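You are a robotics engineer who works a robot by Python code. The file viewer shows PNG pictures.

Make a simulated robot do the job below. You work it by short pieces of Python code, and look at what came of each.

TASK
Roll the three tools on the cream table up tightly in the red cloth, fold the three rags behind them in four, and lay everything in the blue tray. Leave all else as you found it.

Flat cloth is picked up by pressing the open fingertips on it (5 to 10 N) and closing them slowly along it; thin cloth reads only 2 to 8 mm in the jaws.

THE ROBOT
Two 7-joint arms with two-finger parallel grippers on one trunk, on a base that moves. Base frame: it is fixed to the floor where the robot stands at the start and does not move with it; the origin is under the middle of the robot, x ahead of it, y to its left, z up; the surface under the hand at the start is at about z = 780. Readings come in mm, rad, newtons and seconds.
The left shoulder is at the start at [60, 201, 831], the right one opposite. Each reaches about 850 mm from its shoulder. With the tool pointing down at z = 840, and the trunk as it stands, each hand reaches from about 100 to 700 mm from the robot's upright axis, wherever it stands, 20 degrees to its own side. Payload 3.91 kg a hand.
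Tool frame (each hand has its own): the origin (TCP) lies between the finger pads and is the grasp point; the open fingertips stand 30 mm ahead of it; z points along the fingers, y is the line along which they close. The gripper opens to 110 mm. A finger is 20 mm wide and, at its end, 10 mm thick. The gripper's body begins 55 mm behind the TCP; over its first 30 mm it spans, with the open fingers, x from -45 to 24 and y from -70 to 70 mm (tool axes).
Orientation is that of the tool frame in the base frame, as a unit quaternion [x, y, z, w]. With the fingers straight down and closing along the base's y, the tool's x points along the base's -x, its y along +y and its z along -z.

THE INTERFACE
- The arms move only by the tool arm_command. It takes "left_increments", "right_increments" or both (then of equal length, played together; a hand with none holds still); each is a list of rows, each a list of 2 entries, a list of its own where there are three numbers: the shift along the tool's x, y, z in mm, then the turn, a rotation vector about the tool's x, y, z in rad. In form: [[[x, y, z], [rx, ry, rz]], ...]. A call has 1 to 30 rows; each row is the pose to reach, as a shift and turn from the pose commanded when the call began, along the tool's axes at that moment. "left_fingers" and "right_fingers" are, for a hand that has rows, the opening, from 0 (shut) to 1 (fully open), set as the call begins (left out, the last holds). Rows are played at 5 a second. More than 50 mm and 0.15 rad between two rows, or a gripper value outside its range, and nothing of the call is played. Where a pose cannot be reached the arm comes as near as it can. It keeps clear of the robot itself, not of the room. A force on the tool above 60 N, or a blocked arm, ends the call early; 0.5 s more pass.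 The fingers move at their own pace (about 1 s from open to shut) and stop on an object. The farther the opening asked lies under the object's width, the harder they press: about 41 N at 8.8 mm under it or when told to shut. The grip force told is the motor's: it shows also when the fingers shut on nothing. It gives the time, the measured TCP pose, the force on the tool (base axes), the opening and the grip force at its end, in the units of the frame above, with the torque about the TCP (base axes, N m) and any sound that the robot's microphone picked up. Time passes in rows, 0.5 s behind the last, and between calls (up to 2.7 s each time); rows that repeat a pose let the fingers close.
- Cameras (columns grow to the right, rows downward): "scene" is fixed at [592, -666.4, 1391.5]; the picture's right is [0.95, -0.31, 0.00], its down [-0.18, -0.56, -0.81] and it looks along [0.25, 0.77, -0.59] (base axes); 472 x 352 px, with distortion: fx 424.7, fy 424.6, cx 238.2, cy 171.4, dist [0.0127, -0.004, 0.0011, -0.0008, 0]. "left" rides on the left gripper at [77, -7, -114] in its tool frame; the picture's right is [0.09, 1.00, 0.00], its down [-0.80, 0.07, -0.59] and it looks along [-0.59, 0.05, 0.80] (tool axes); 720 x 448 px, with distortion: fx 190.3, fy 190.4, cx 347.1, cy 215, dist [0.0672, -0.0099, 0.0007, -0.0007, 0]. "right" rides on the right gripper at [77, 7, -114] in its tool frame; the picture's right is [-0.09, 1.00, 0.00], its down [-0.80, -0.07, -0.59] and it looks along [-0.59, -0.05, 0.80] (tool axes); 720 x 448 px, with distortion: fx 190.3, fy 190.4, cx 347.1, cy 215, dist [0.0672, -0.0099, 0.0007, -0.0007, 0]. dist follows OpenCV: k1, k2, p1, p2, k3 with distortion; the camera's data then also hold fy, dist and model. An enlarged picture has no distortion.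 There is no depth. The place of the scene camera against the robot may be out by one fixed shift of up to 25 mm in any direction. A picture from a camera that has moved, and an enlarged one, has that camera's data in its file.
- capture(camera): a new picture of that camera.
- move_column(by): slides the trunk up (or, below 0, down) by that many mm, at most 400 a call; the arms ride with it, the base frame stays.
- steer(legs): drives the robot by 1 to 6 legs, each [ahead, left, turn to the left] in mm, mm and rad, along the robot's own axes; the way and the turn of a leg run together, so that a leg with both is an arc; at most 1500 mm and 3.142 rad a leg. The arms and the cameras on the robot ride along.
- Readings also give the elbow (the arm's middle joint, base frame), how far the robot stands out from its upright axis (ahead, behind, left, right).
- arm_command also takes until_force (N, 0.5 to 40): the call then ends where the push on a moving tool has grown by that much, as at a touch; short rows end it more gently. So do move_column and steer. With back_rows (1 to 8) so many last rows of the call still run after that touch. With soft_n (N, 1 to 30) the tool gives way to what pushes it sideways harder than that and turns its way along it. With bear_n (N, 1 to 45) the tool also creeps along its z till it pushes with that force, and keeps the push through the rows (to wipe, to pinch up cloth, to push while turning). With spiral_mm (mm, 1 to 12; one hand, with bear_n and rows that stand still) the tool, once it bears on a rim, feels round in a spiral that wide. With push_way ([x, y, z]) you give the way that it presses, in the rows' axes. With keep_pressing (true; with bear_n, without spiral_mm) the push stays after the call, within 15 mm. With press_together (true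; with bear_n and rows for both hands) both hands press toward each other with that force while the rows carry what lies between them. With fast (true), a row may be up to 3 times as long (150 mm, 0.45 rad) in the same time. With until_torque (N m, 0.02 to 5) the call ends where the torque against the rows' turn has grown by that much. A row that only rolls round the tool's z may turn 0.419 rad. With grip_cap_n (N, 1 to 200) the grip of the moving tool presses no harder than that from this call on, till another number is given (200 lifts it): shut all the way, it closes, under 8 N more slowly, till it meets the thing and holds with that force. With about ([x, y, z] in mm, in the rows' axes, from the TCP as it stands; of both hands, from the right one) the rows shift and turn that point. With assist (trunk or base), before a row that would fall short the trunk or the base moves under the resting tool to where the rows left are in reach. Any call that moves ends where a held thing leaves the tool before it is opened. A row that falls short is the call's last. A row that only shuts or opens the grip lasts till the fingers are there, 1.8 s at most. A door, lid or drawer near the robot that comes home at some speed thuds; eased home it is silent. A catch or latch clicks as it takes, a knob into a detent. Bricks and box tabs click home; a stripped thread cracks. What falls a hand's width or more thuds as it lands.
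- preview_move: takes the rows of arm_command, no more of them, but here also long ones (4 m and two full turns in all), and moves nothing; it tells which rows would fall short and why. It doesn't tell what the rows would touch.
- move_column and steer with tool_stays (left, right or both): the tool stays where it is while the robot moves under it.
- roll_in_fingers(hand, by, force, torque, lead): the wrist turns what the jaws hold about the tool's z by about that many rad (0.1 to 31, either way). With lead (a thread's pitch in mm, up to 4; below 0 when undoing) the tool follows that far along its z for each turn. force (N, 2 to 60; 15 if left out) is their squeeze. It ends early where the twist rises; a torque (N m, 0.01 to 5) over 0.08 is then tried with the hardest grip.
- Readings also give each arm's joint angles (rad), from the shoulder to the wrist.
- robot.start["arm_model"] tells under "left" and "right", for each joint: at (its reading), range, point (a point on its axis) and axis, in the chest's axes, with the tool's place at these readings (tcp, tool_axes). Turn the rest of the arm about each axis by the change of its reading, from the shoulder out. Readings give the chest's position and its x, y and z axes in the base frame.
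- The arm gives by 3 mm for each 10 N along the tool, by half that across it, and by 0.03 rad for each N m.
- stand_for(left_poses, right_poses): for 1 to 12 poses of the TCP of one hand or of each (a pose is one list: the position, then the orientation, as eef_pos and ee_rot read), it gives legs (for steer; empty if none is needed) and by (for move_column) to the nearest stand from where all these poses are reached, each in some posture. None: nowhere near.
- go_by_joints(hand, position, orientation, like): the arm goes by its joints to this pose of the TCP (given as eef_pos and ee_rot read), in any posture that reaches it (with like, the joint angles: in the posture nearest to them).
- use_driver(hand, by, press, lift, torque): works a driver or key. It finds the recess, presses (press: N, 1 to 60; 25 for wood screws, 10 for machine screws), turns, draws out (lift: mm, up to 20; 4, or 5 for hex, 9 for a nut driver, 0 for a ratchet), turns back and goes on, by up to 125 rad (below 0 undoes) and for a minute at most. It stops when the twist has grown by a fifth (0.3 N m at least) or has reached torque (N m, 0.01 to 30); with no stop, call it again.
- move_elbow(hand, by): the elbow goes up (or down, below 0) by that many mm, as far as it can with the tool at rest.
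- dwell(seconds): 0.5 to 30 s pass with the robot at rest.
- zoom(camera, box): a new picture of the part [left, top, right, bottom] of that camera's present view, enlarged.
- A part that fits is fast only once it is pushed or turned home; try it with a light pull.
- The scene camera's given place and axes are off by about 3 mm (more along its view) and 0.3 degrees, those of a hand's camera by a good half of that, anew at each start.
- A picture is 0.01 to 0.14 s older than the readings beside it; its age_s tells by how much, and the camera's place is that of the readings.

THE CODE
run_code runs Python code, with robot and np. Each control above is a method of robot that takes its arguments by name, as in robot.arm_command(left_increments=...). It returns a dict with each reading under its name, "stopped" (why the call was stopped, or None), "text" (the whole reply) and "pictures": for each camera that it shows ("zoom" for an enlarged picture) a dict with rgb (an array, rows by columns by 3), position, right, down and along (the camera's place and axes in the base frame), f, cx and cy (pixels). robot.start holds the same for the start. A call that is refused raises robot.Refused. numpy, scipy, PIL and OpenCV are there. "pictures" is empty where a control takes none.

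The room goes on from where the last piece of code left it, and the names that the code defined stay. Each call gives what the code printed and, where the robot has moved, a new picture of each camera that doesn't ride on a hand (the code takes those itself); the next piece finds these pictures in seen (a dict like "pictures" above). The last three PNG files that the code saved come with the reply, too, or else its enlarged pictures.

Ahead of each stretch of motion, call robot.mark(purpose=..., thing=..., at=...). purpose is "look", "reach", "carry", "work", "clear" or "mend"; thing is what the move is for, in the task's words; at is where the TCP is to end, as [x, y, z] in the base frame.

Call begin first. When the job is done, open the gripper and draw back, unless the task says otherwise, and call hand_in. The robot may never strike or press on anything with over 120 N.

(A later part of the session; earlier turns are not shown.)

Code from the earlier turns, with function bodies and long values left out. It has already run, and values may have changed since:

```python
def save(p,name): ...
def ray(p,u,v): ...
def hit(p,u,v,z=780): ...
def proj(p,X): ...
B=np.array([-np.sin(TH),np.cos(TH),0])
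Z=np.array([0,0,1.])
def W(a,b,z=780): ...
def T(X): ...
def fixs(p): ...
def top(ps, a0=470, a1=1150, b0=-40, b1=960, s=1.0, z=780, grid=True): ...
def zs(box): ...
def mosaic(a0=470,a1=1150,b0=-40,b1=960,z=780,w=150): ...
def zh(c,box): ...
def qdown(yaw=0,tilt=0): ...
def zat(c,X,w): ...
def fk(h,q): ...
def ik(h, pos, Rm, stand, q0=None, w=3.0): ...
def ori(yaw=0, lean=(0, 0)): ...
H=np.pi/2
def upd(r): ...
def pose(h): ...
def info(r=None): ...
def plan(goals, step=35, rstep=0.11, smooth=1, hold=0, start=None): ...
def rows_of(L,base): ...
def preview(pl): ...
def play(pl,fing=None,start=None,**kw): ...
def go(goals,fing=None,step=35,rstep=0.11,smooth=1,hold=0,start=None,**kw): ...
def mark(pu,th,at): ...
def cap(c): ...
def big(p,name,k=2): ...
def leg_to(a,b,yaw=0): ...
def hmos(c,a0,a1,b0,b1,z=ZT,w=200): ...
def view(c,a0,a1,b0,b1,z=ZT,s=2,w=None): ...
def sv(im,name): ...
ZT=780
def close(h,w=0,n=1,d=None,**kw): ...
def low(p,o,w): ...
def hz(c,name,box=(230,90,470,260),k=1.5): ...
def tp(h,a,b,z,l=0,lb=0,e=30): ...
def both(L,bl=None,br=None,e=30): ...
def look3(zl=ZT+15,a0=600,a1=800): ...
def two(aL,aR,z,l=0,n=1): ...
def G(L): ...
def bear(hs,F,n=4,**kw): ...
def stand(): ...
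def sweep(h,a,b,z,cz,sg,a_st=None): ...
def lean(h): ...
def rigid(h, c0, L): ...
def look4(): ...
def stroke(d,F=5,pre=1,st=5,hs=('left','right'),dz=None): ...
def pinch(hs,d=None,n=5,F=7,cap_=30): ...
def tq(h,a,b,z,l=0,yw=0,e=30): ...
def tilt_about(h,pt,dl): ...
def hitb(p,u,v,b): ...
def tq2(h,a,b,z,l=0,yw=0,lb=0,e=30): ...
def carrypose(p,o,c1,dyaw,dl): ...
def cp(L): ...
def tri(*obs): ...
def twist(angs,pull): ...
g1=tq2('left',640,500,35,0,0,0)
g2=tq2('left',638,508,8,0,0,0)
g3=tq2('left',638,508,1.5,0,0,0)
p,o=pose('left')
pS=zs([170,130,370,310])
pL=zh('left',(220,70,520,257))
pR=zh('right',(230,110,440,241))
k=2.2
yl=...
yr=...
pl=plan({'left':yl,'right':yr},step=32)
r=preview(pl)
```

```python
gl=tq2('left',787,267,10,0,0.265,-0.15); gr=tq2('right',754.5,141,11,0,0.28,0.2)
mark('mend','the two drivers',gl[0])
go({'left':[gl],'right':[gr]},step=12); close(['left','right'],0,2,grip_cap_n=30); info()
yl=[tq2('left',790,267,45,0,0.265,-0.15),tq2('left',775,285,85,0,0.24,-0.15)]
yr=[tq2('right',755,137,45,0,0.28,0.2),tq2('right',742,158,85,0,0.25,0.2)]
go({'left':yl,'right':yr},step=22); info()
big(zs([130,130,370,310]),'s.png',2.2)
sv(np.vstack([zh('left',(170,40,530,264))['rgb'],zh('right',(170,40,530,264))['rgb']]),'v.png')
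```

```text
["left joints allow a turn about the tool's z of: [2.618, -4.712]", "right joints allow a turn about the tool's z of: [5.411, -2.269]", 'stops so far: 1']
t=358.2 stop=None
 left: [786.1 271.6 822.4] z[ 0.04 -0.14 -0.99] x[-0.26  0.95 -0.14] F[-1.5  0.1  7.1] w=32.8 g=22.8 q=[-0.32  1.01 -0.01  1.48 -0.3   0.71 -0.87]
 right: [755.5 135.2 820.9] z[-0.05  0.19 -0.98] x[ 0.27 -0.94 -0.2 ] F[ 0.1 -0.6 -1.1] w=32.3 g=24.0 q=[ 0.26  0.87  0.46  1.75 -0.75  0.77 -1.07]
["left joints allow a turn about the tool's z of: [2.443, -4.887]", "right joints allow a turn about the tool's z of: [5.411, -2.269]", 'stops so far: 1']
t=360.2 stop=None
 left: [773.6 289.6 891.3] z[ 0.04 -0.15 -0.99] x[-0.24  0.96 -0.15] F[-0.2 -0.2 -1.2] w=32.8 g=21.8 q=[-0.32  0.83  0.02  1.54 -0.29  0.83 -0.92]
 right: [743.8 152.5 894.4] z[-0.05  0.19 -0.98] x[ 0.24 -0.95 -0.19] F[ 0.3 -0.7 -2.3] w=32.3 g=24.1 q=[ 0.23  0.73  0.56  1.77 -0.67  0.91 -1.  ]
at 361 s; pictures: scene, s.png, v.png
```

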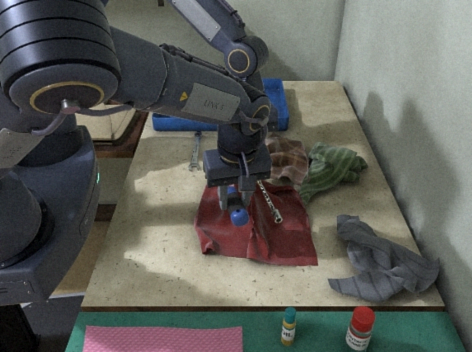

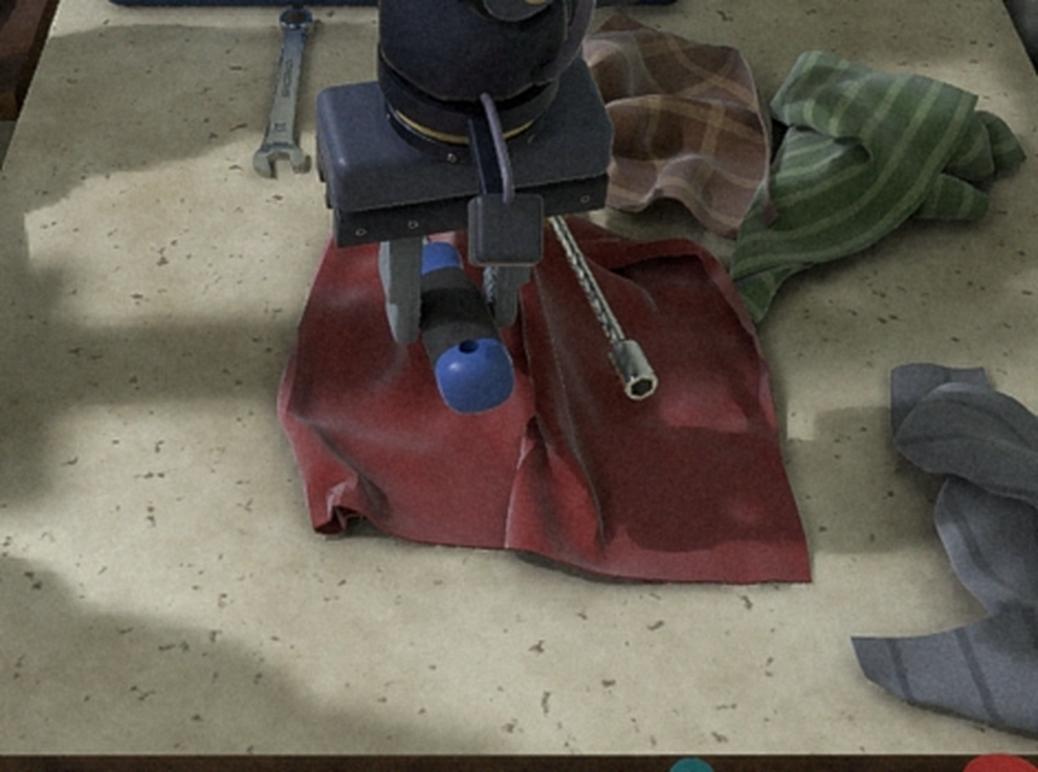

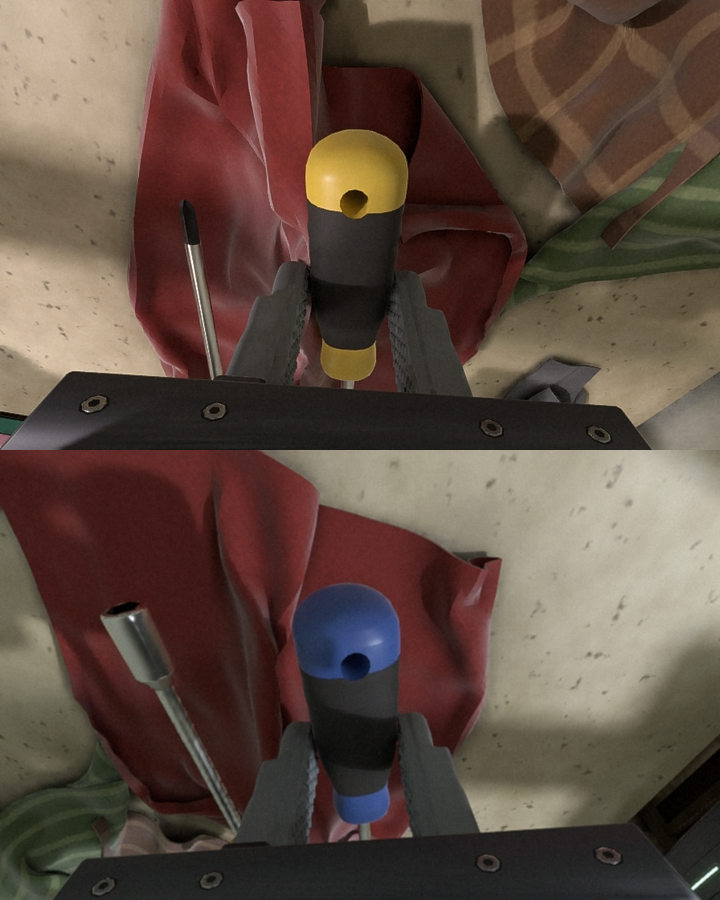

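```python
sv(np.vstack([zh('left',(280,130,380,210))['rgb'],zh('right',(290,190,390,250))['rgb']]),'v.png')
```

```text
at 363 s; pictures: v.png
```

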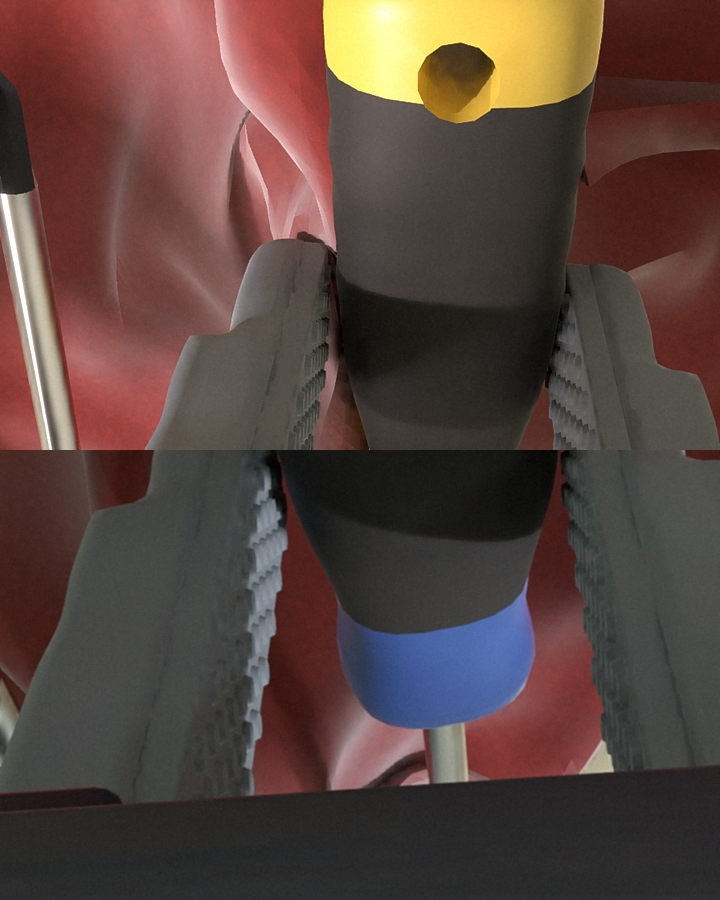

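```python
yl=[tq2('left',795,285,70,0,0.2,-0.15),tq2('left',812,272,40,0,0.15,-0.15),tq2('left',820,266,20,0,0.12,-0.15),tq2('left',821,265,14.5,0,0.12,-0.15)]
yr=[tq2('right',630,195,90,0,0.15,0.2),tq2('right',560,330,75,0,0.03,0.2),tq2('right',548,402,35,0,0,0.2),tq2('right',548,405,12,0,0,0.2)]
pl=plan({'left':yl,'right':yr},step=35); r=preview(pl); print(r['text'][:600],len(pl['left']))
```

```text
preview: every row is in reach
every row is in reach 15
at 366 s; pictures: scene
```

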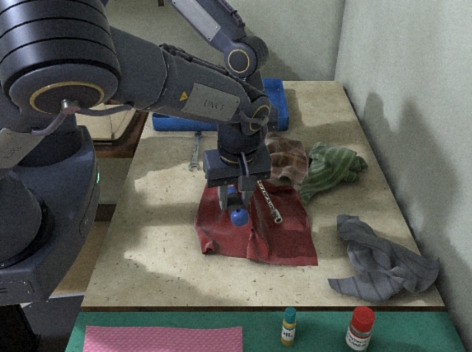

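```python
mark('mend','the two drivers',yr[-1][0])
play(pl); 
go({'right':[tq2('right',548,405,8.5,0,0,0.2)]},step=3,smooth=0,until_force=3); info()
pl_=pose('left'); pr_=pose('right')
yl=[(pl_[0],pl_[1],2),(pl_[0]+18*Z,pl_[1]),tq2('left',818,285,48,0,0.12,-0.15)]
yr=[(pr_[0],pr_[1],2),(pr_[0]+35*Z,pr_[1]),tq2('right',560,350,95,0,0,0.2)]
go({'left':yl,'right':yr},step=25,fing={'left':48,'right':44}); info()
big(zs([130,110,370,290]),'s.png',2.2)
sv(np.vstack([zh('left',(170,40,530,264))['rgb'],zh('right',(170,40,530,264))['rgb']]),'v.png')
```

```text
["left joints allow a turn about the tool's z of: [2.269, -2.618]", "right joints allow a turn about the tool's z of: [4.363, -3.491]", 'stops so far: 1']
STOPPED stopped in row 2 (right hand): the force on the tool changed by as much as was asked; the commanded pose now lies on the row's line, as far along as the tool got
["right joints allow a turn about the tool's z of: [4.363, -3.491]", 'stops so far: 1', "stopped in row 2 (right hand): the force on the tool changed by as much as was asked; the commanded pose now lies on the row's line, as far along as the tool got"]
t=371.1 stop=stopped in row 2 (right hand): the force on the tool changed by as much as was asked; the commanded pose now lies on the row's line, as far along as the tool got
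 left: [820.3 269.  824.5] z[ 0.01 -0.14 -0.99] x[-0.11  0.98 -0.15] F[ 0.1  0.1 -1.1] w=32.8 g=21.7 q=[-0.28  1.09  0.05  1.29 -0.32  0.85 -1.05]
 right: [548.7 399.5 820.4] z[ 0.    0.2  -0.98] x[-0.01 -0.98 -0.2 ] F[ 0.1  0.  -0.8] w=32.3 g=24.2 q=[-0.68  1.07  0.3   1.83 -0.85  0.52  0.18]
["left joints allow a turn about the tool's z of: [2.269, -3.491]", "right joints allow a turn about the tool's z of: [4.363, -3.316]", 'stops so far: 1']
t=374.0 stop=None
 left: [817.6 289.1 858. ] z[ 0.02 -0.14 -0.99] x[-0.11  0.98 -0.15] F[-0.1 -0.  -0.3] w=47.7 g=0.0 q=[-0.26  1.    0.06  1.33 -0.32  0.9  -1.07]
 right: [559.4 343.6 904.4] z[-0.    0.2  -0.98] x[ 0.   -0.98 -0.2 ] F[-0.1 -0.   0.3] w=44.3 g=0.0 q=[-0.51  0.79  0.44  1.96 -0.72  0.68  0.01]
at 374 s; pictures: scene, s.png, v.png
```

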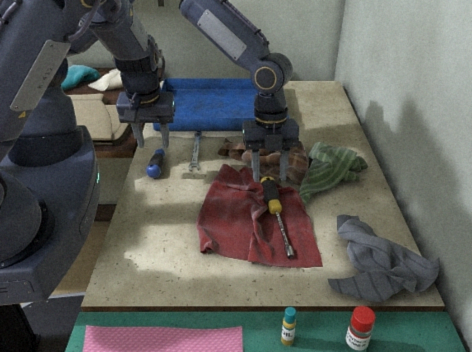

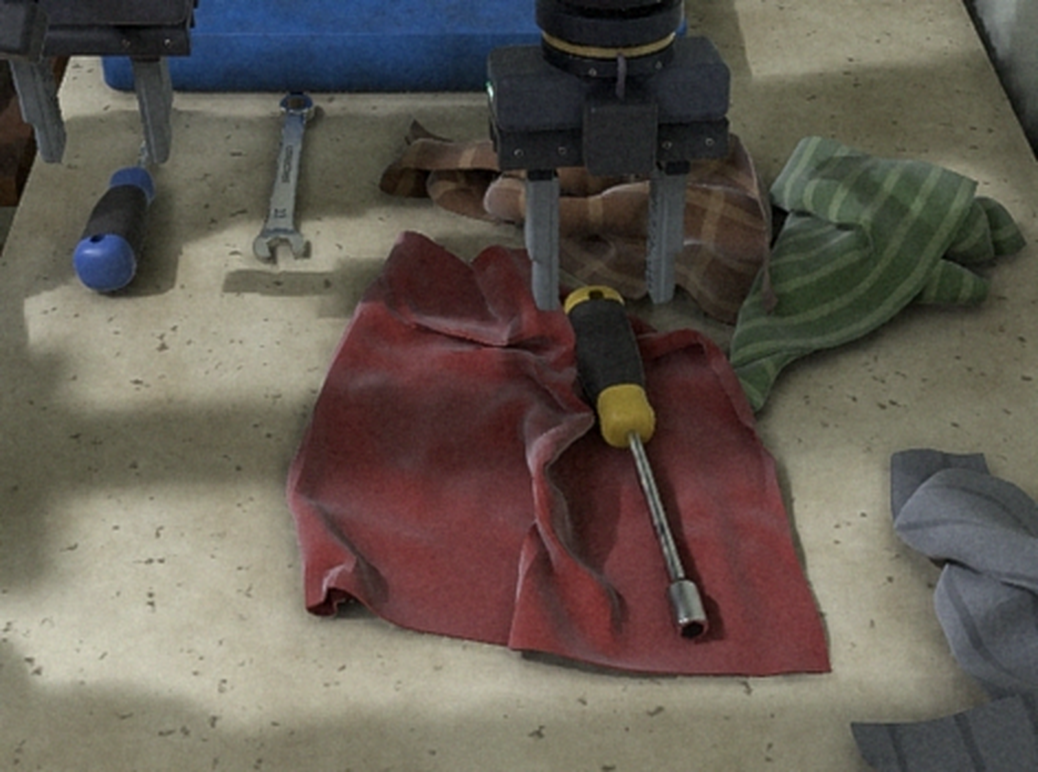

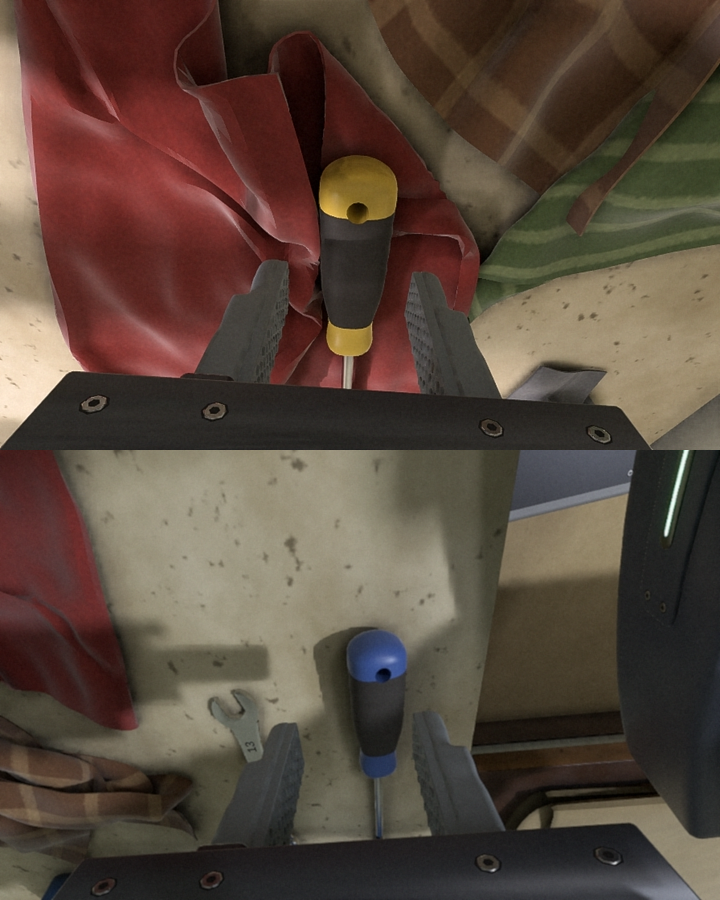

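```python
pS=zs([130,110,370,290]); pL=zh('left',(170,40,530,264)); k=2.2
print('neck end',tri((pS,633/k,438/k),(pL,348,356)))
print('butt',tri((pS,596/k,305/k),(pL,358,186)))
print('socket',np.round(T(hit(pS,688/k,606/k,ZT+8)),1))
sv(view('scene',640,940,40,400,z=ZT+4,s=2.6),'s.png')
sv(view('left',640,940,150,400,z=ZT+6,s=3),'v.png')
```

```text
neck end (array([829.5, 212.9,  16.5]), array([0.8, 0.8]))
butt (array([815.5, 315. ,  20.4]), array([2.4, 2.4]))
socket [847.9 110.1 788. ]
at 374 s; pictures: s.png, v.png
```

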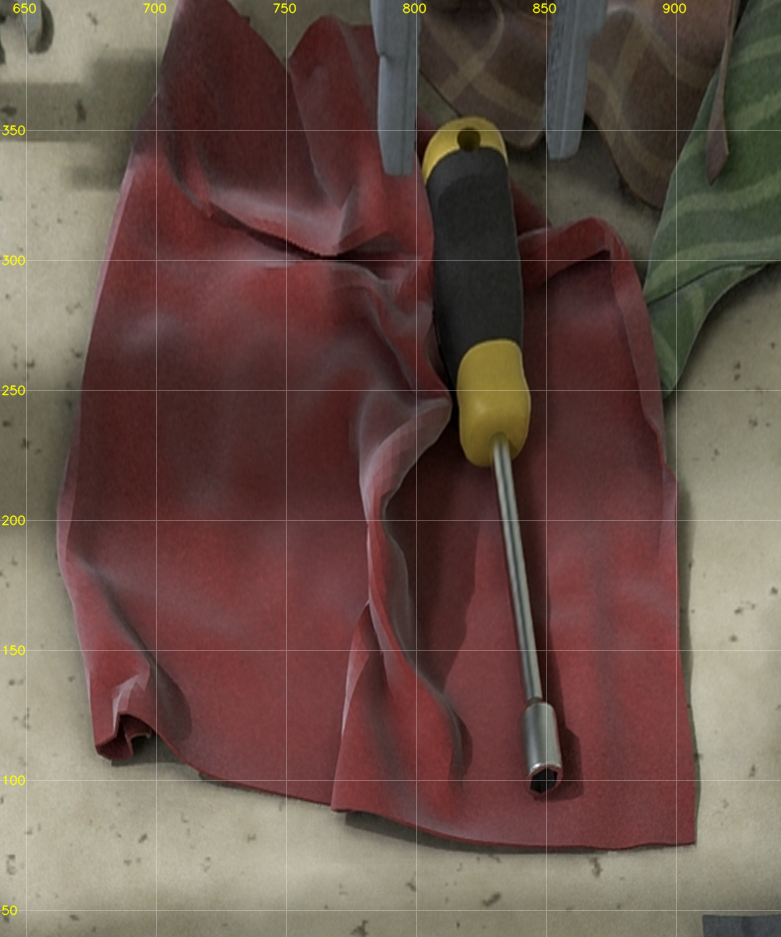

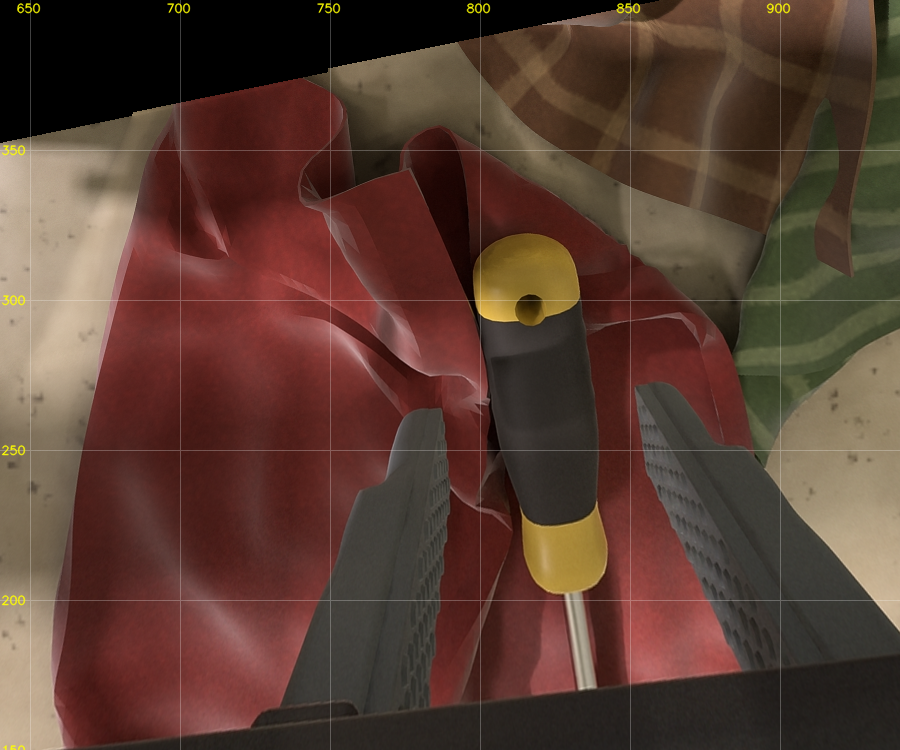

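```python
yl=[tq2('left',828,225,52,0,0.16,-0.05),tq2('left',832,197,38,0,0.16,0),tq2('left',832,197,6.5,0,0.16,0)]
yr=[tq2('right',580,240,120,0,0,0.15),tq2('right',610,120,130,0,0,0.1),tq2('right',660,40,130,0,0,0.05)]
pl=plan({'left':yl,'right':yr},step=32); r=preview(pl); print(r['text'][:300],len(pl['left']))
if 'every row' in r['text']:
    mark('mend','yellow nut driver',yl[-1][0])
    play(pl,fing={'left':24,'right':28}); close('left',0,2,grip_cap_n=200); info()
    yl=[tq2('left',832,199,45,0,0.16,0),tq2('left',795,235,85,0,0.13,0)]
    go({'left':yl},step=25); info()
    big(zs([130,110,370,290]),'s.png',2.2)
```

```text
preview: every row is in reach
every row is in reach 13
["left joints allow a turn about the tool's z of: [2.443, -4.363]", "right joints allow a turn about the tool's z of: [4.189, -2.618]", 'stops so far: 1']
t=379.2 stop=None
 left: [832.6 196.3 816.7] z[-0.  0. -1.] x[-0.16  0.99  0.  ] F[0.  0.  0.9] w=6.1 g=40.7 q=[-0.48  1.27 -0.01  1.04 -0.36  1.02 -0.84]
 right: [659.7  38.9 940.5] z[-0.    0.05 -1.  ] x[ 0.   -1.   -0.05] F[ 0.1 -0.2 -0.1] w=28.3 g=0.0 q=[ 0.29  0.27  0.41  2.12 -0.53  0.88 -0.98]
["left joints allow a turn about the tool's z of: [2.443, -4.712]", 'stops so far: 1']
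t=381.1 stop=None
 left: [794.4 236.8 893.8] z[ 0.   -0.01 -1.  ] x[-0.13  0.99 -0.01] F[-0.1 -0.  -1.7] w=6.1 g=41.0 q=[-0.47  0.99  0.    1.31 -0.36  1.03 -0.87]
 right: [659.8  39.1 940.5] z[-0.01  0.05 -1.  ] x[ 0.   -1.   -0.05] F[-0.  -0.2 -0.1] w=28.3 g=0.2 q=[ 0.29  0.27  0.41  2.11 -0.53  0.88 -0.98]
at 381 s; pictures: scene, s.png
```

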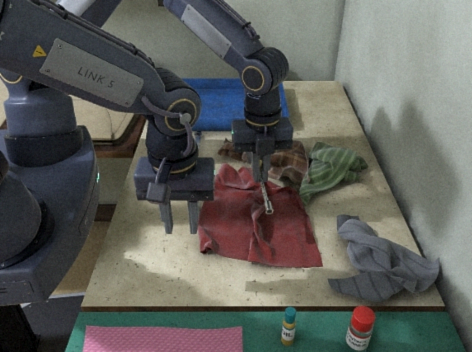

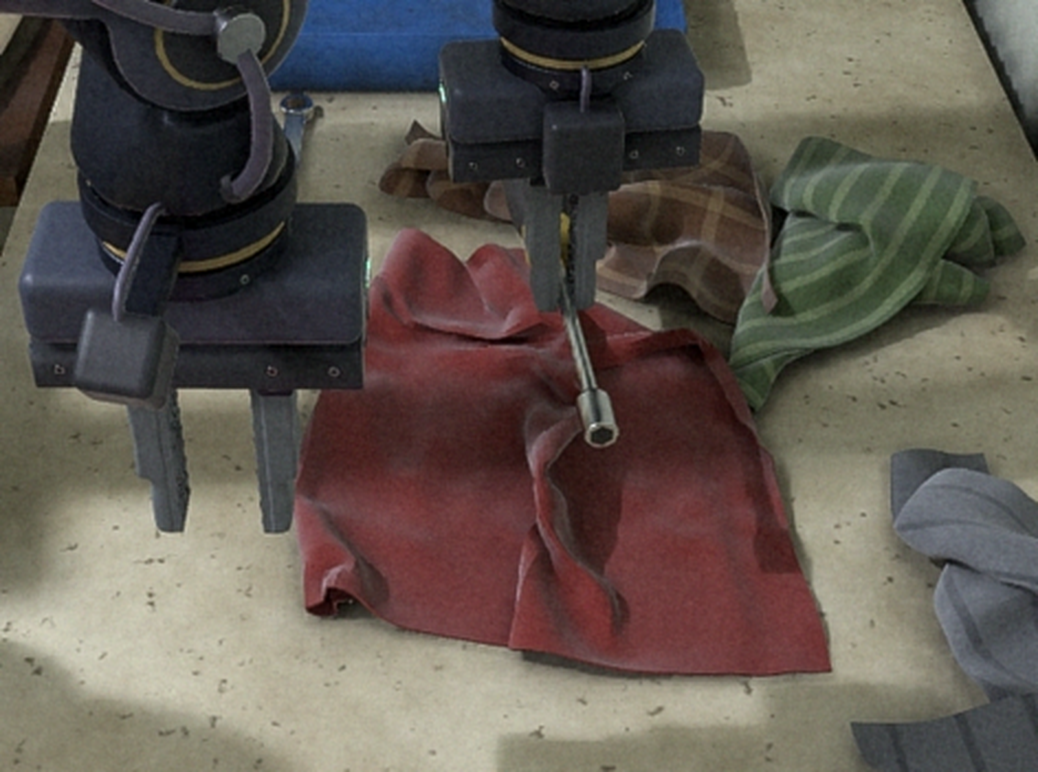

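```python
yl=[tq2('left',680,350,90,0,0.06,0),tq2('left',598,428,45,0,0,0),tq2('left',594,434,9,0,0,0)]
yr=[tq2('right',760,45,120,0,0,0.05),tq2('right',840,55,100,0,0,0.05),tq2('right',870,70,85,0,0,0.05)]
pl=plan({'left':yl,'right':yr},step=35); r=preview(pl); print(r['text'][:300],len(pl['left']))
if 'every row' in r['text']:
    mark('mend','yellow nut driver',yl[-1][0])
    play(pl); go({'left':[tq2('left',594,434,4,0,0,0)]},step=3,smooth=0,until_force=3); info()
    p,o=pose('left')
    yl=[(p,o,2),(p+38*Z,o),tq2('left',700,360,110,0,0,0),tq2('left',810,295,100,0,0,-0.05)]
    pl=plan({'left':yl},step=35); print(preview(pl)['text'][:200])
    mark('mend','red cloth',yl[-1][0])
    play(pl,fing={'left':28},grip_cap_n=30); info()
    big(zs([130,110,370,290]),'s.png',2.2)
    sv(np.vstack([zh('left',(200,60,500,247))['rgb'],zh('right',(200,60,500,247))['rgb']]),'v.png')
```

```text
preview: every row is in reach
every row is in reach 13
["left joints allow a turn about the tool's z of: [2.443, -5.76]", "right joints allow a turn about the tool's z of: [5.061, -2.094]", 'stops so far: 1']
STOPPED stopped in row 3 (left hand): the force on the tool changed by as much as was asked; the commanded pose now lies on the row's line, as far along as the tool got
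["left joints allow a turn about the tool's z of: [2.443, -5.76]", 'stops so far: 1', "stopped in row 3 (left hand): the force on the tool changed by as much as was asked; the commanded pose now lies on the row's line, as far along as the tool got"]
t=386.0 stop=stopped in row 3 (left hand): the force on the tool changed by as much as was asked; the commanded pose now lies on the row's line, as far along as the tool got
 left: [594.1 434.4 816.4] z[ 0.  0. -1.] x[-0.  1.  0.] F[ 0.2  0.1 -0.8] w=6.1 g=40.8 q=[-0.18  0.61 -0.2   2.24 -0.68  0.38 -1.04]
 right: [870.3  67.8 896.2] z[ 0.    0.04 -1.  ] x[ 0.   -1.   -0.04] F[ 0.1 -0.3 -0.3] w=28.3 g=0.0 q=[ 0.18  0.86  0.36  1.31 -0.65  1.12 -1.08]
preview: every row is in reach
every row is in reach
["left joints allow a turn about the tool's z of: [2.094, -4.887]", 'stops so far: 1']
t=390.6 stop=None
 left: [809.4 295.7 909.9] z[-0.   -0.05 -1.  ] x[ 0.    1.   -0.05] F[-0.1 -0.   0. ] w=28.1 g=0.2 q=[-0.31  0.92  0.07  1.31 -0.39  1.06 -1.12]
 right: [870.3  67.4 896.1] z[ 0.    0.04 -1.  ] x[ 0.   -1.   -0.04] F[ 0.   0.  -0.5] w=28.3 g=0.0 q=[ 0.18  0.86  0.36  1.31 -0.65  1.12 -1.07]
at 391 s; pictures: scene, s.png, v.png
```

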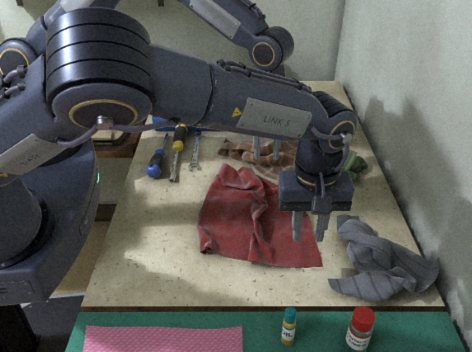

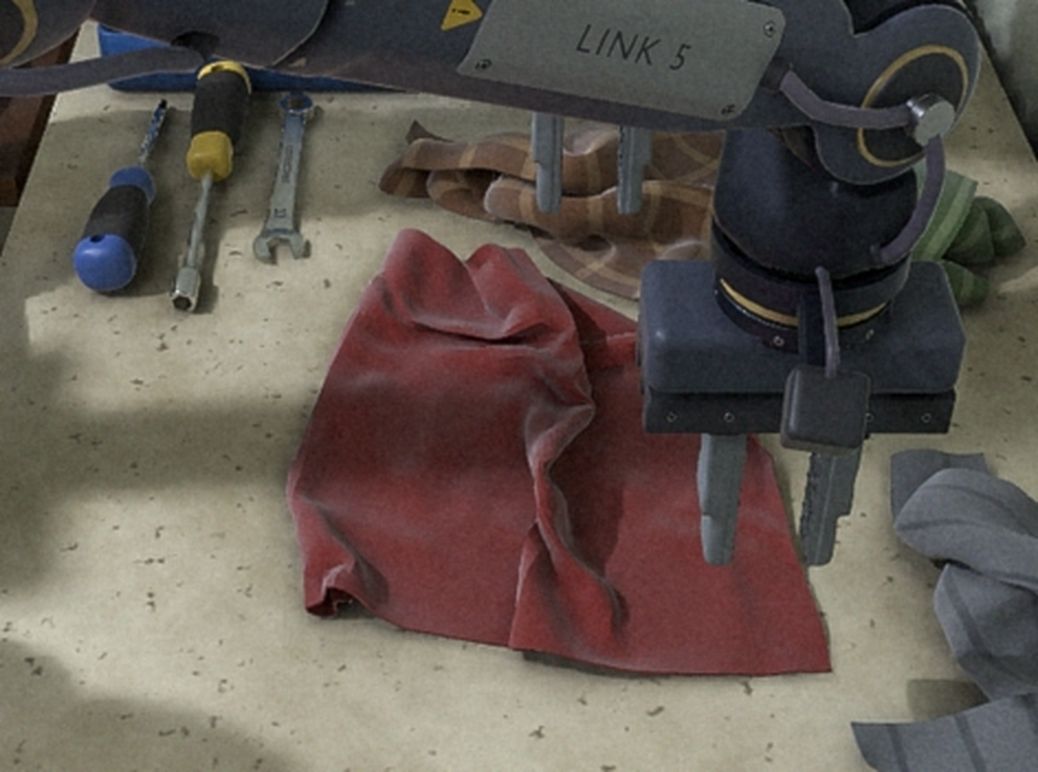

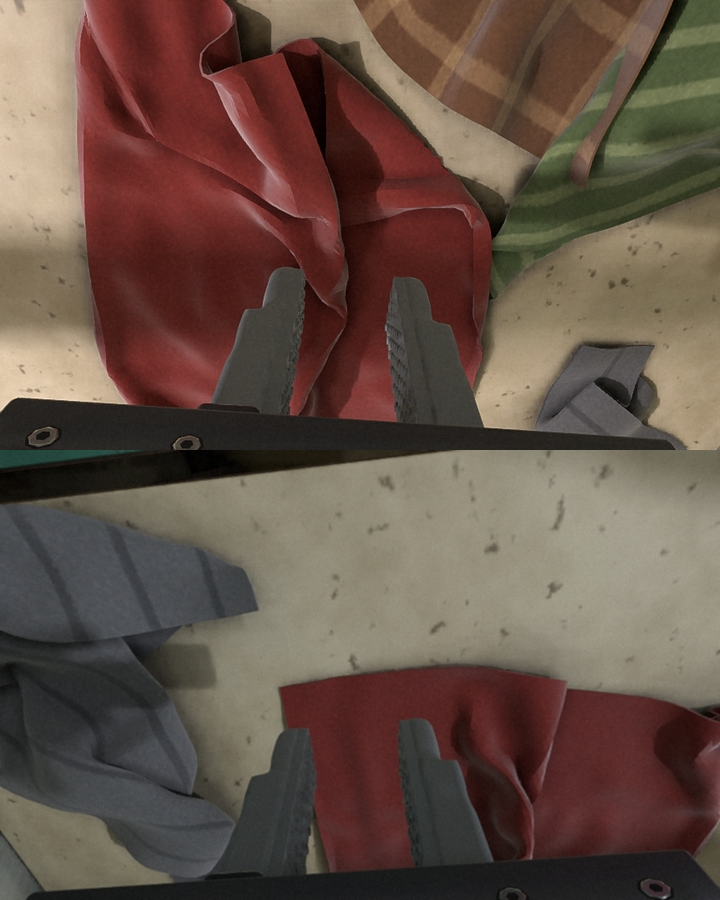

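```python
sv(view('left',760,930,220,380,z=ZT+5,s=5),'v.png')
sv(view('right',800,960,30,180,z=ZT+1,s=4),'s.png')
big(zh('left',(300,90,420,190)),'full.png',1.5)
```

```text
at 391 s; pictures: v.png, s.png, full.png
```

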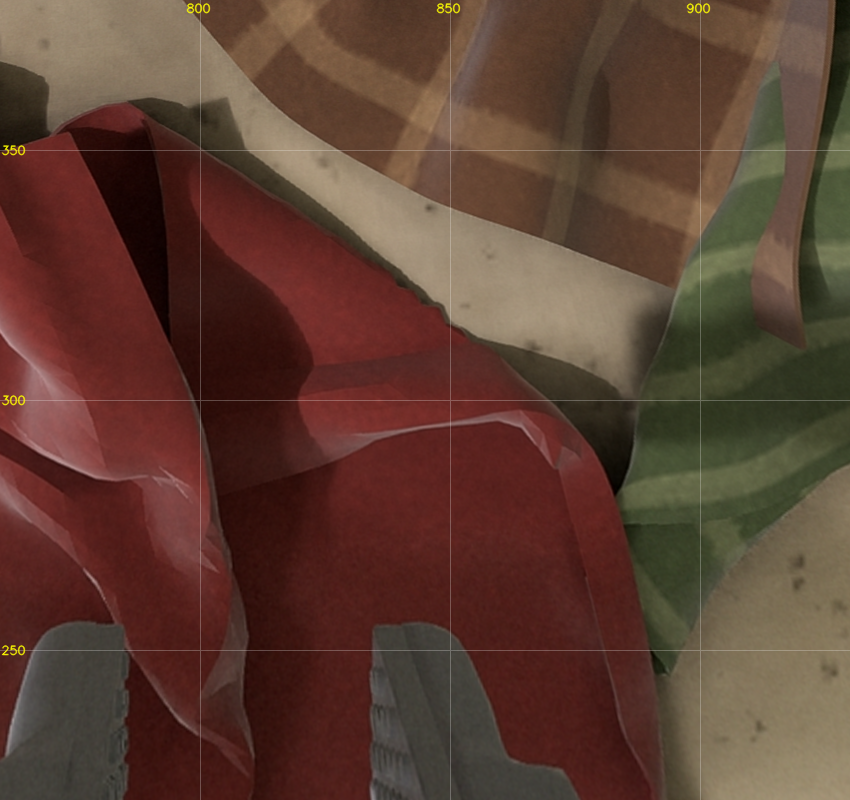

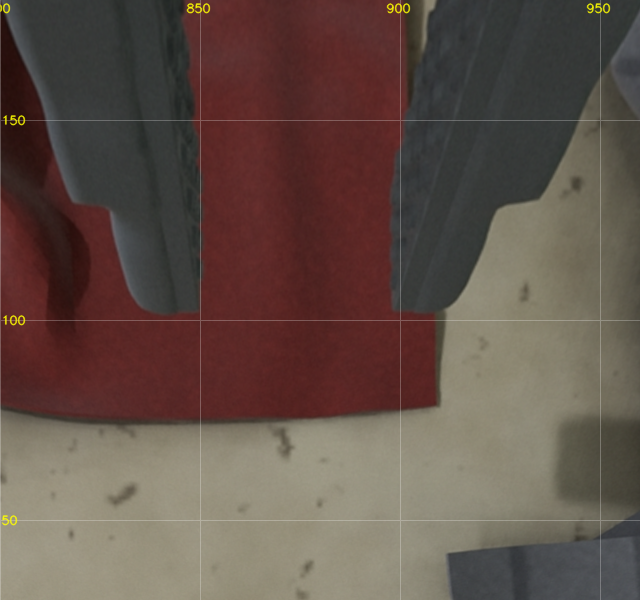

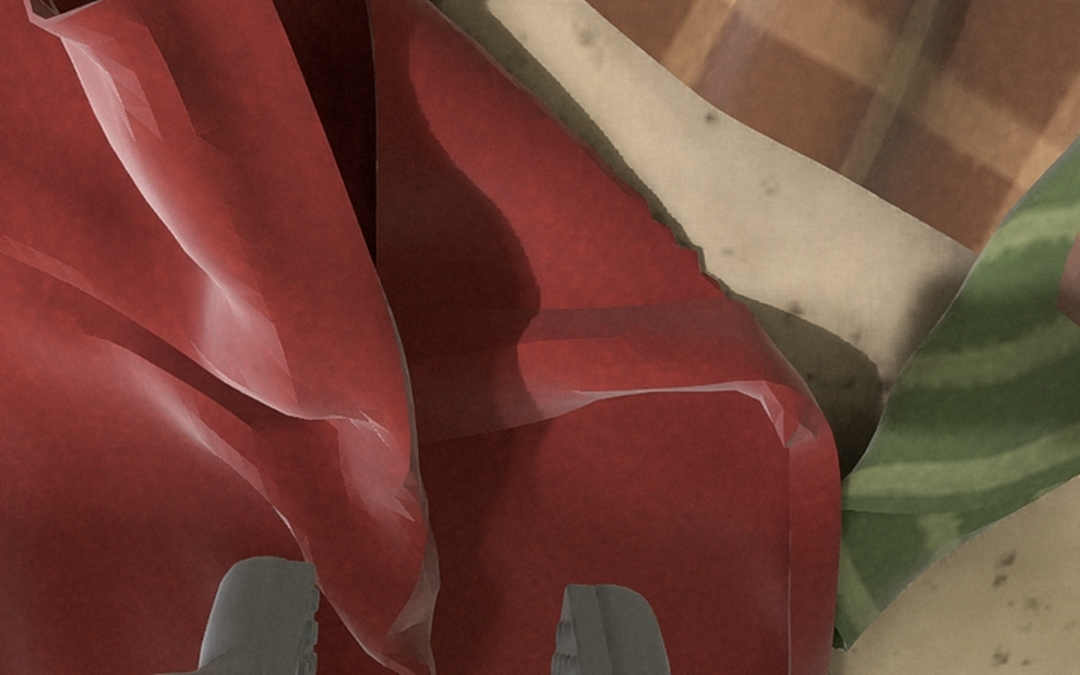

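```python
def ty(a,b,z,yaw,la=0,lb=0,e=30):
    o=ori(yaw,(la,lb)); return (W(a,b,ZT+z)-e*o.apply([0,0,1]),o)
yl=[ty(826,291,55,-0.5),ty(827,290,28,0.15),ty(827,290,4,0.15)]
yr=[ty(884,92,50,H+0.05),ty(888.5,98,25,H+0.05),ty(888.5,98,4,H+0.05)]
pl=plan({'left':yl,'right':yr},step=20,rstep=0.13); r=preview(pl); print(r['text'][:300],len(pl['left']))
if 'every row' in r['text']:
    mark('mend','red cloth',yl[-1][0])
    play(pl,fing={'left':34,'right':27}); info()
    sv(np.vstack([zh('left',(250,100,450,224))['rgb'],zh('right',(250,100,450,224))['rgb']]),'v.png')
```

```text
preview: every row is in reach
every row is in reach 18
["left joints allow a turn about the tool's z of: [3.84, -3.142]", "right joints allow a turn about the tool's z of: [4.887, -2.094]", 'stops so far: 1']
t=394.7 stop=None
 left: [827.3 289.8 814.2] z[ 0. -0. -1.] x[-0.99 -0.15 -0.  ] F[-0.  -0.3 -0.2] w=34.0 g=0.1 q=[-0.5   1.16 -0.33  1.24 -0.04  0.88  0.4 ]
 right: [888.6  98.  813.8] z[-0. -0. -1.] x[ 0.05 -1.    0.  ] F[ 0.   0.  -0.1] w=27.3 g=0.0 q=[ 0.12  1.07  0.29  1.2  -0.72  1.03 -1.05]
at 395 s; pictures: scene, v.png
```

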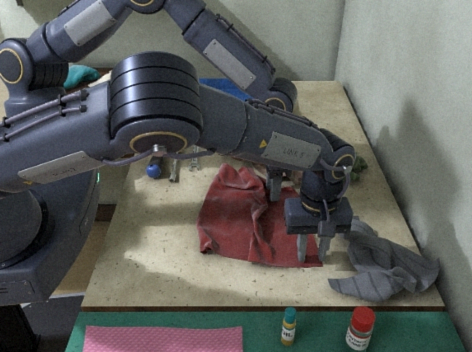

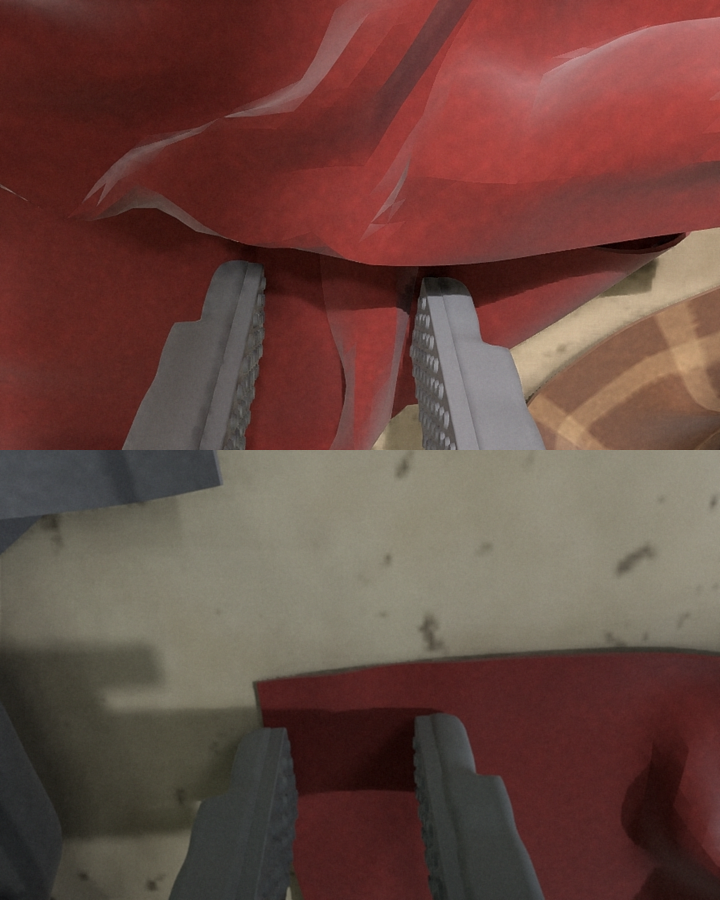

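```python
close('left',0,3,d=-1.0*Z+3*B,grip_cap_n=30)
bear(['right'],6.5,n=4); pinch(['right']); info()
yl=[ty(832,292,30,0.1),ty(848,305,75,-0.4)]
yr=[ty(887,98,30,H+0.05),ty(878,95,75,H+0.05)]
go({'left':yl,'right':yr},step=20); info()
big(zs([130,110,370,290]),'s.png',2.2)
sv(np.vstack([zh('left',(170,40,530,264))['rgb'],zh('right',(170,40,530,264))['rgb']]),'v.png')
```

```text
t=400.6 stop=None
 left: [827.4 293.3 813.6] z[ 0. -0. -1.] x[-0.99 -0.15 -0.  ] F[-0.2 -0.2  0.5] w=2.3 g=25.5 q=[-0.49  1.15 -0.32  1.24 -0.04  0.87  0.39]
 right: [889.4  97.7 811.6] z[ 0.01  0.   -1.  ] x[ 0.05 -1.   -0.  ] F[0.9 0.3 5.3] w=2.1 g=25.3 q=[ 0.13  1.07  0.29  1.2  -0.73  1.02 -1.05]
["left joints allow a turn about the tool's z of: [3.142, -3.665]", "right joints allow a turn about the tool's z of: [4.887, -2.094]", 'stops so far: 1']
t=402.9 stop=None
 left: [848.1 305.4 884.5] z[-0. -0. -1.] x[-0.92  0.39  0.  ] F[-0.2 -0.3  0. ] w=2.3 g=24.4 q=[-0.42  1.06 -0.2   1.13 -0.18  1.08 -0.11]
 right: [877.6  95.7 882.5] z[-0.   -0.01 -1.  ] x[ 0.05 -1.    0.01] F[ 0.  -0.1 -0.5] w=2.1 g=25.5 q=[ 0.1   0.93  0.32  1.24 -0.68  1.14 -1.06]
at 403 s; pictures: scene, s.png, v.png
```

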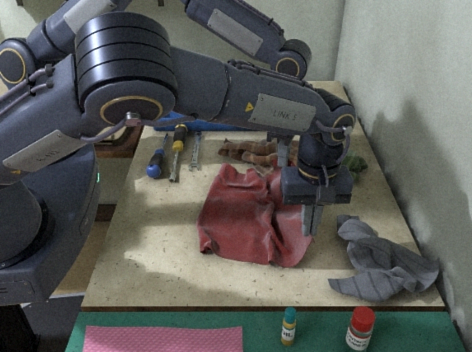

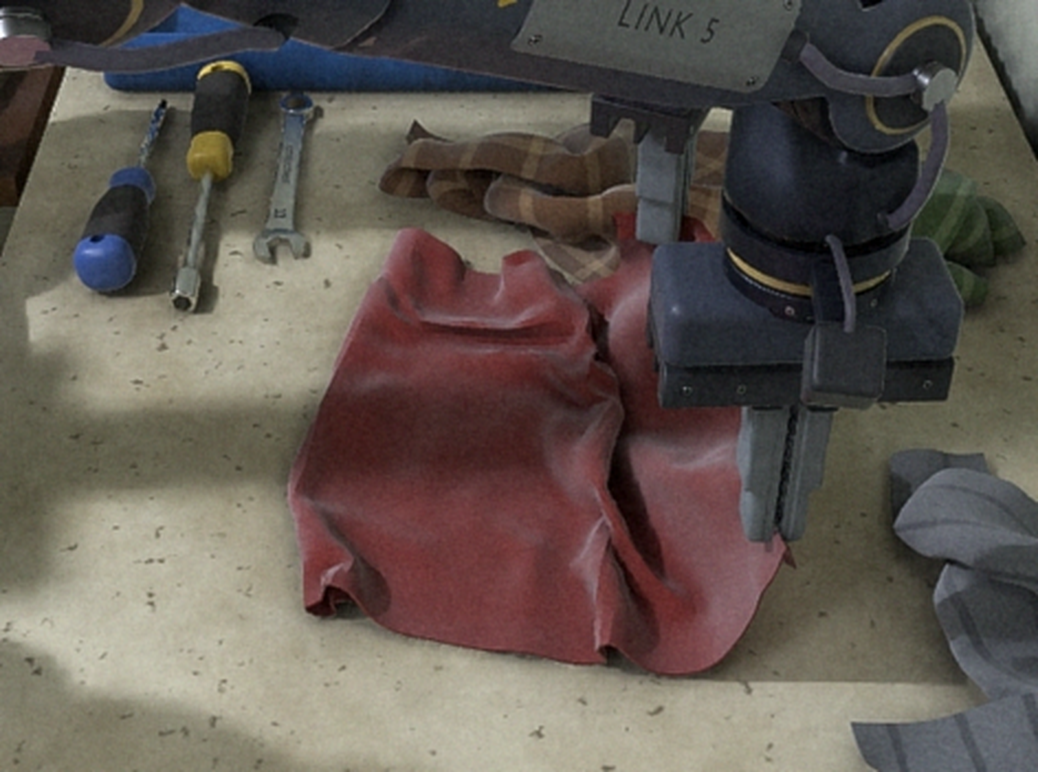

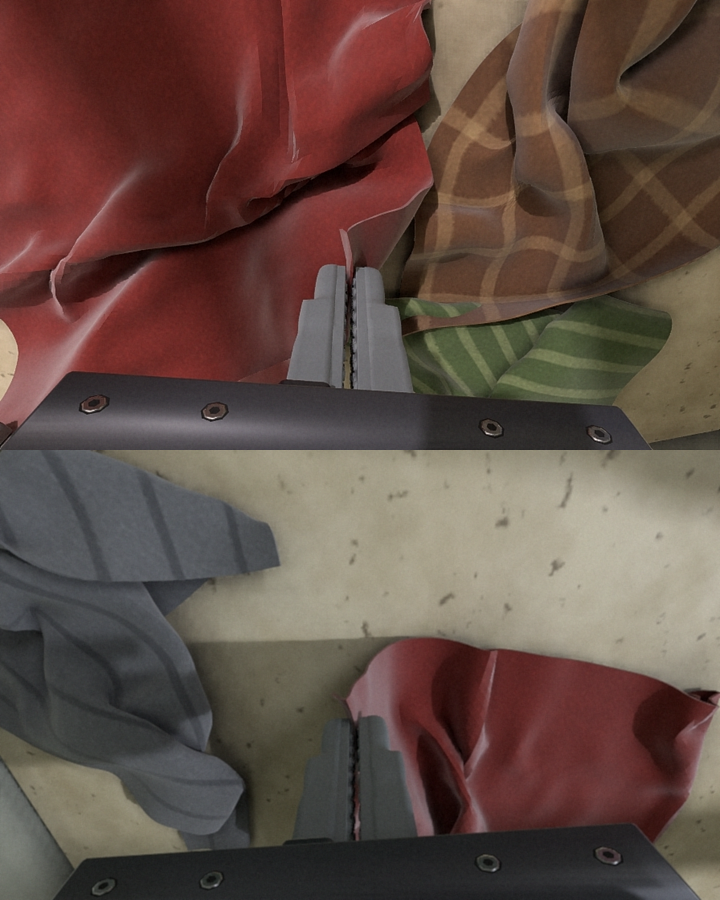

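```python
yl=[ty(835,315,170,-1.0),ty(770,305,290,-H,0.1),ty(715,288,395,-H,0.25)]
yr=[ty(850,85,170,H),ty(772,64,290,H,0.1),ty(715,45,395,H,0.25)]
pl=plan({'left':yl,'right':yr},step=35,rstep=0.13); r=preview(pl); print(r['text'][:500],len(pl['left']))
if 'every row' in r['text']:
    mark('mend','red cloth',yl[-1][0])
    r=play(pl); info()
    big(zs([130,90,370,300]),'s.png',2.2)
    sv(np.vstack([zh('left',(200,60,500,247))['rgb'],zh('right',(200,60,500,247))['rgb']]),'v.png')
```

```text
preview: every row is in reach
every row is in reach 16
["left joints allow a turn about the tool's z of: [2.094, -4.189]", "right joints allow a turn about the tool's z of: [4.014, -1.92]", 'stops so far: 1']
t=406.7 stop=None
 left: [ 706.5  287.2 1203.9] z[ 0.25  0.   -0.97] x[0. 1. 0.] F[-0.1 -0.1 -0.1] w=2.3 g=24.8 q=[-0.64  0.36  0.08  1.31 -0.44  1.49 -0.98]
 right: [ 708.8   44.7 1204.2] z[ 0.24  0.   -0.97] x[ 0. -1. -0.] F[ 0.3  0.1 -0.4] w=2.1 g=25.8 q=[ 0.04  0.05  0.45  1.51 -0.46  1.5  -1.07]
at 408 s; pictures: scene, s.png, v.png
```

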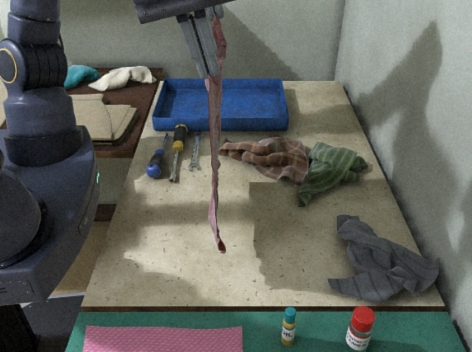

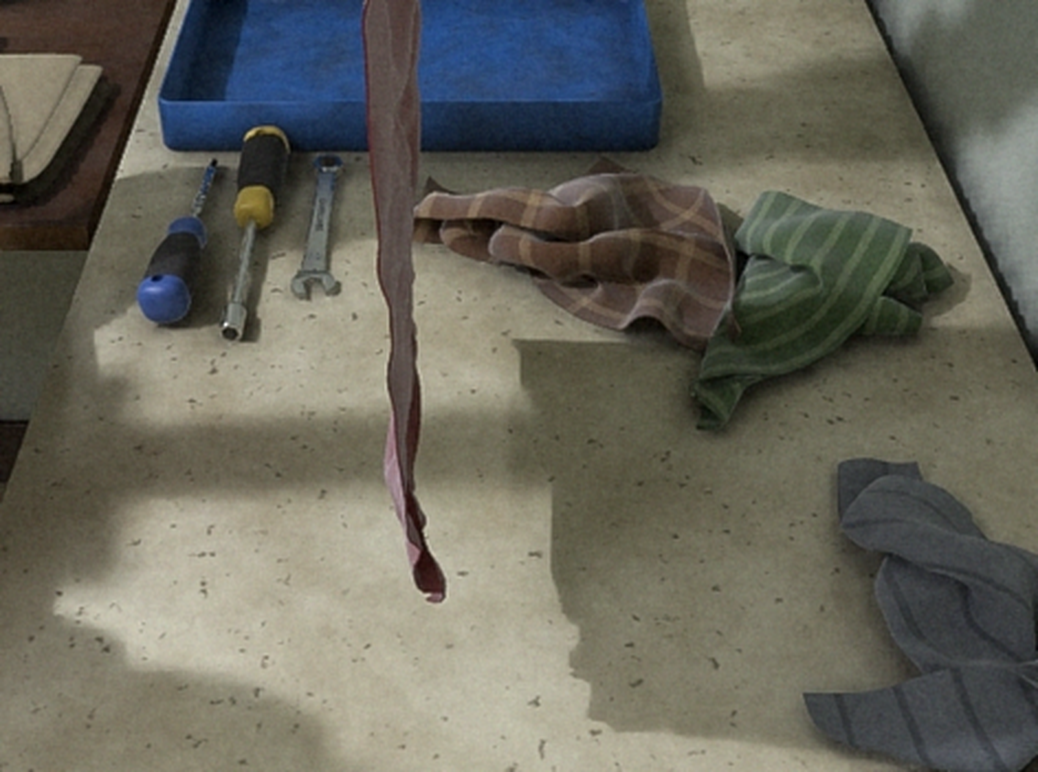

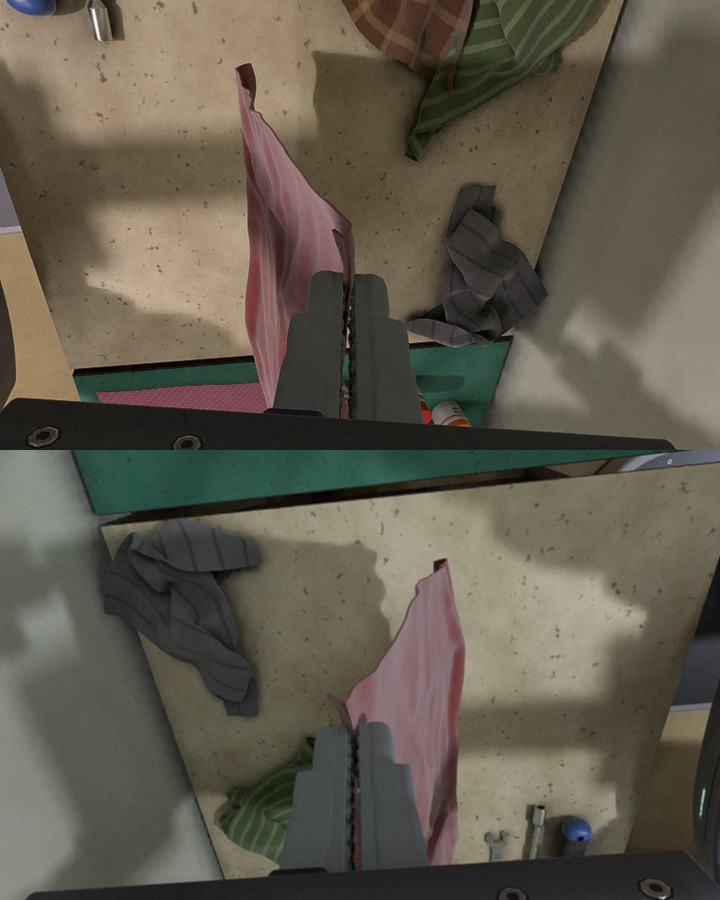

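```python
pS=zs([195,200,255,260]); big(pS,'s.png',2)
pL=zh('left',(275,75,345,120)); pR=zh('right',(350,95,420,140))
sv(np.vstack([pL['rgb'],pR['rgb']]),'v.png')
pS0=zs([130,90,370,300]); pR0=zh('right',(200,60,500,247)); pL0=zh('left',(200,60,500,247))
print(tri((pS0,436/2.2,598/2.2),(pR0,441,111)))
print([np.round(hitb(pL0,245,66,b),1) for b in (310,320,330)])
```

```text
(array([724.4,  36.8,  80.3]), array([7.5, 7.5]))
[array([718.2, 310. , 622.4]), array([709.4, 320. , 751.4]), array([700.7, 330. , 880.5])]
at 410 s; pictures: s.png, v.png
```

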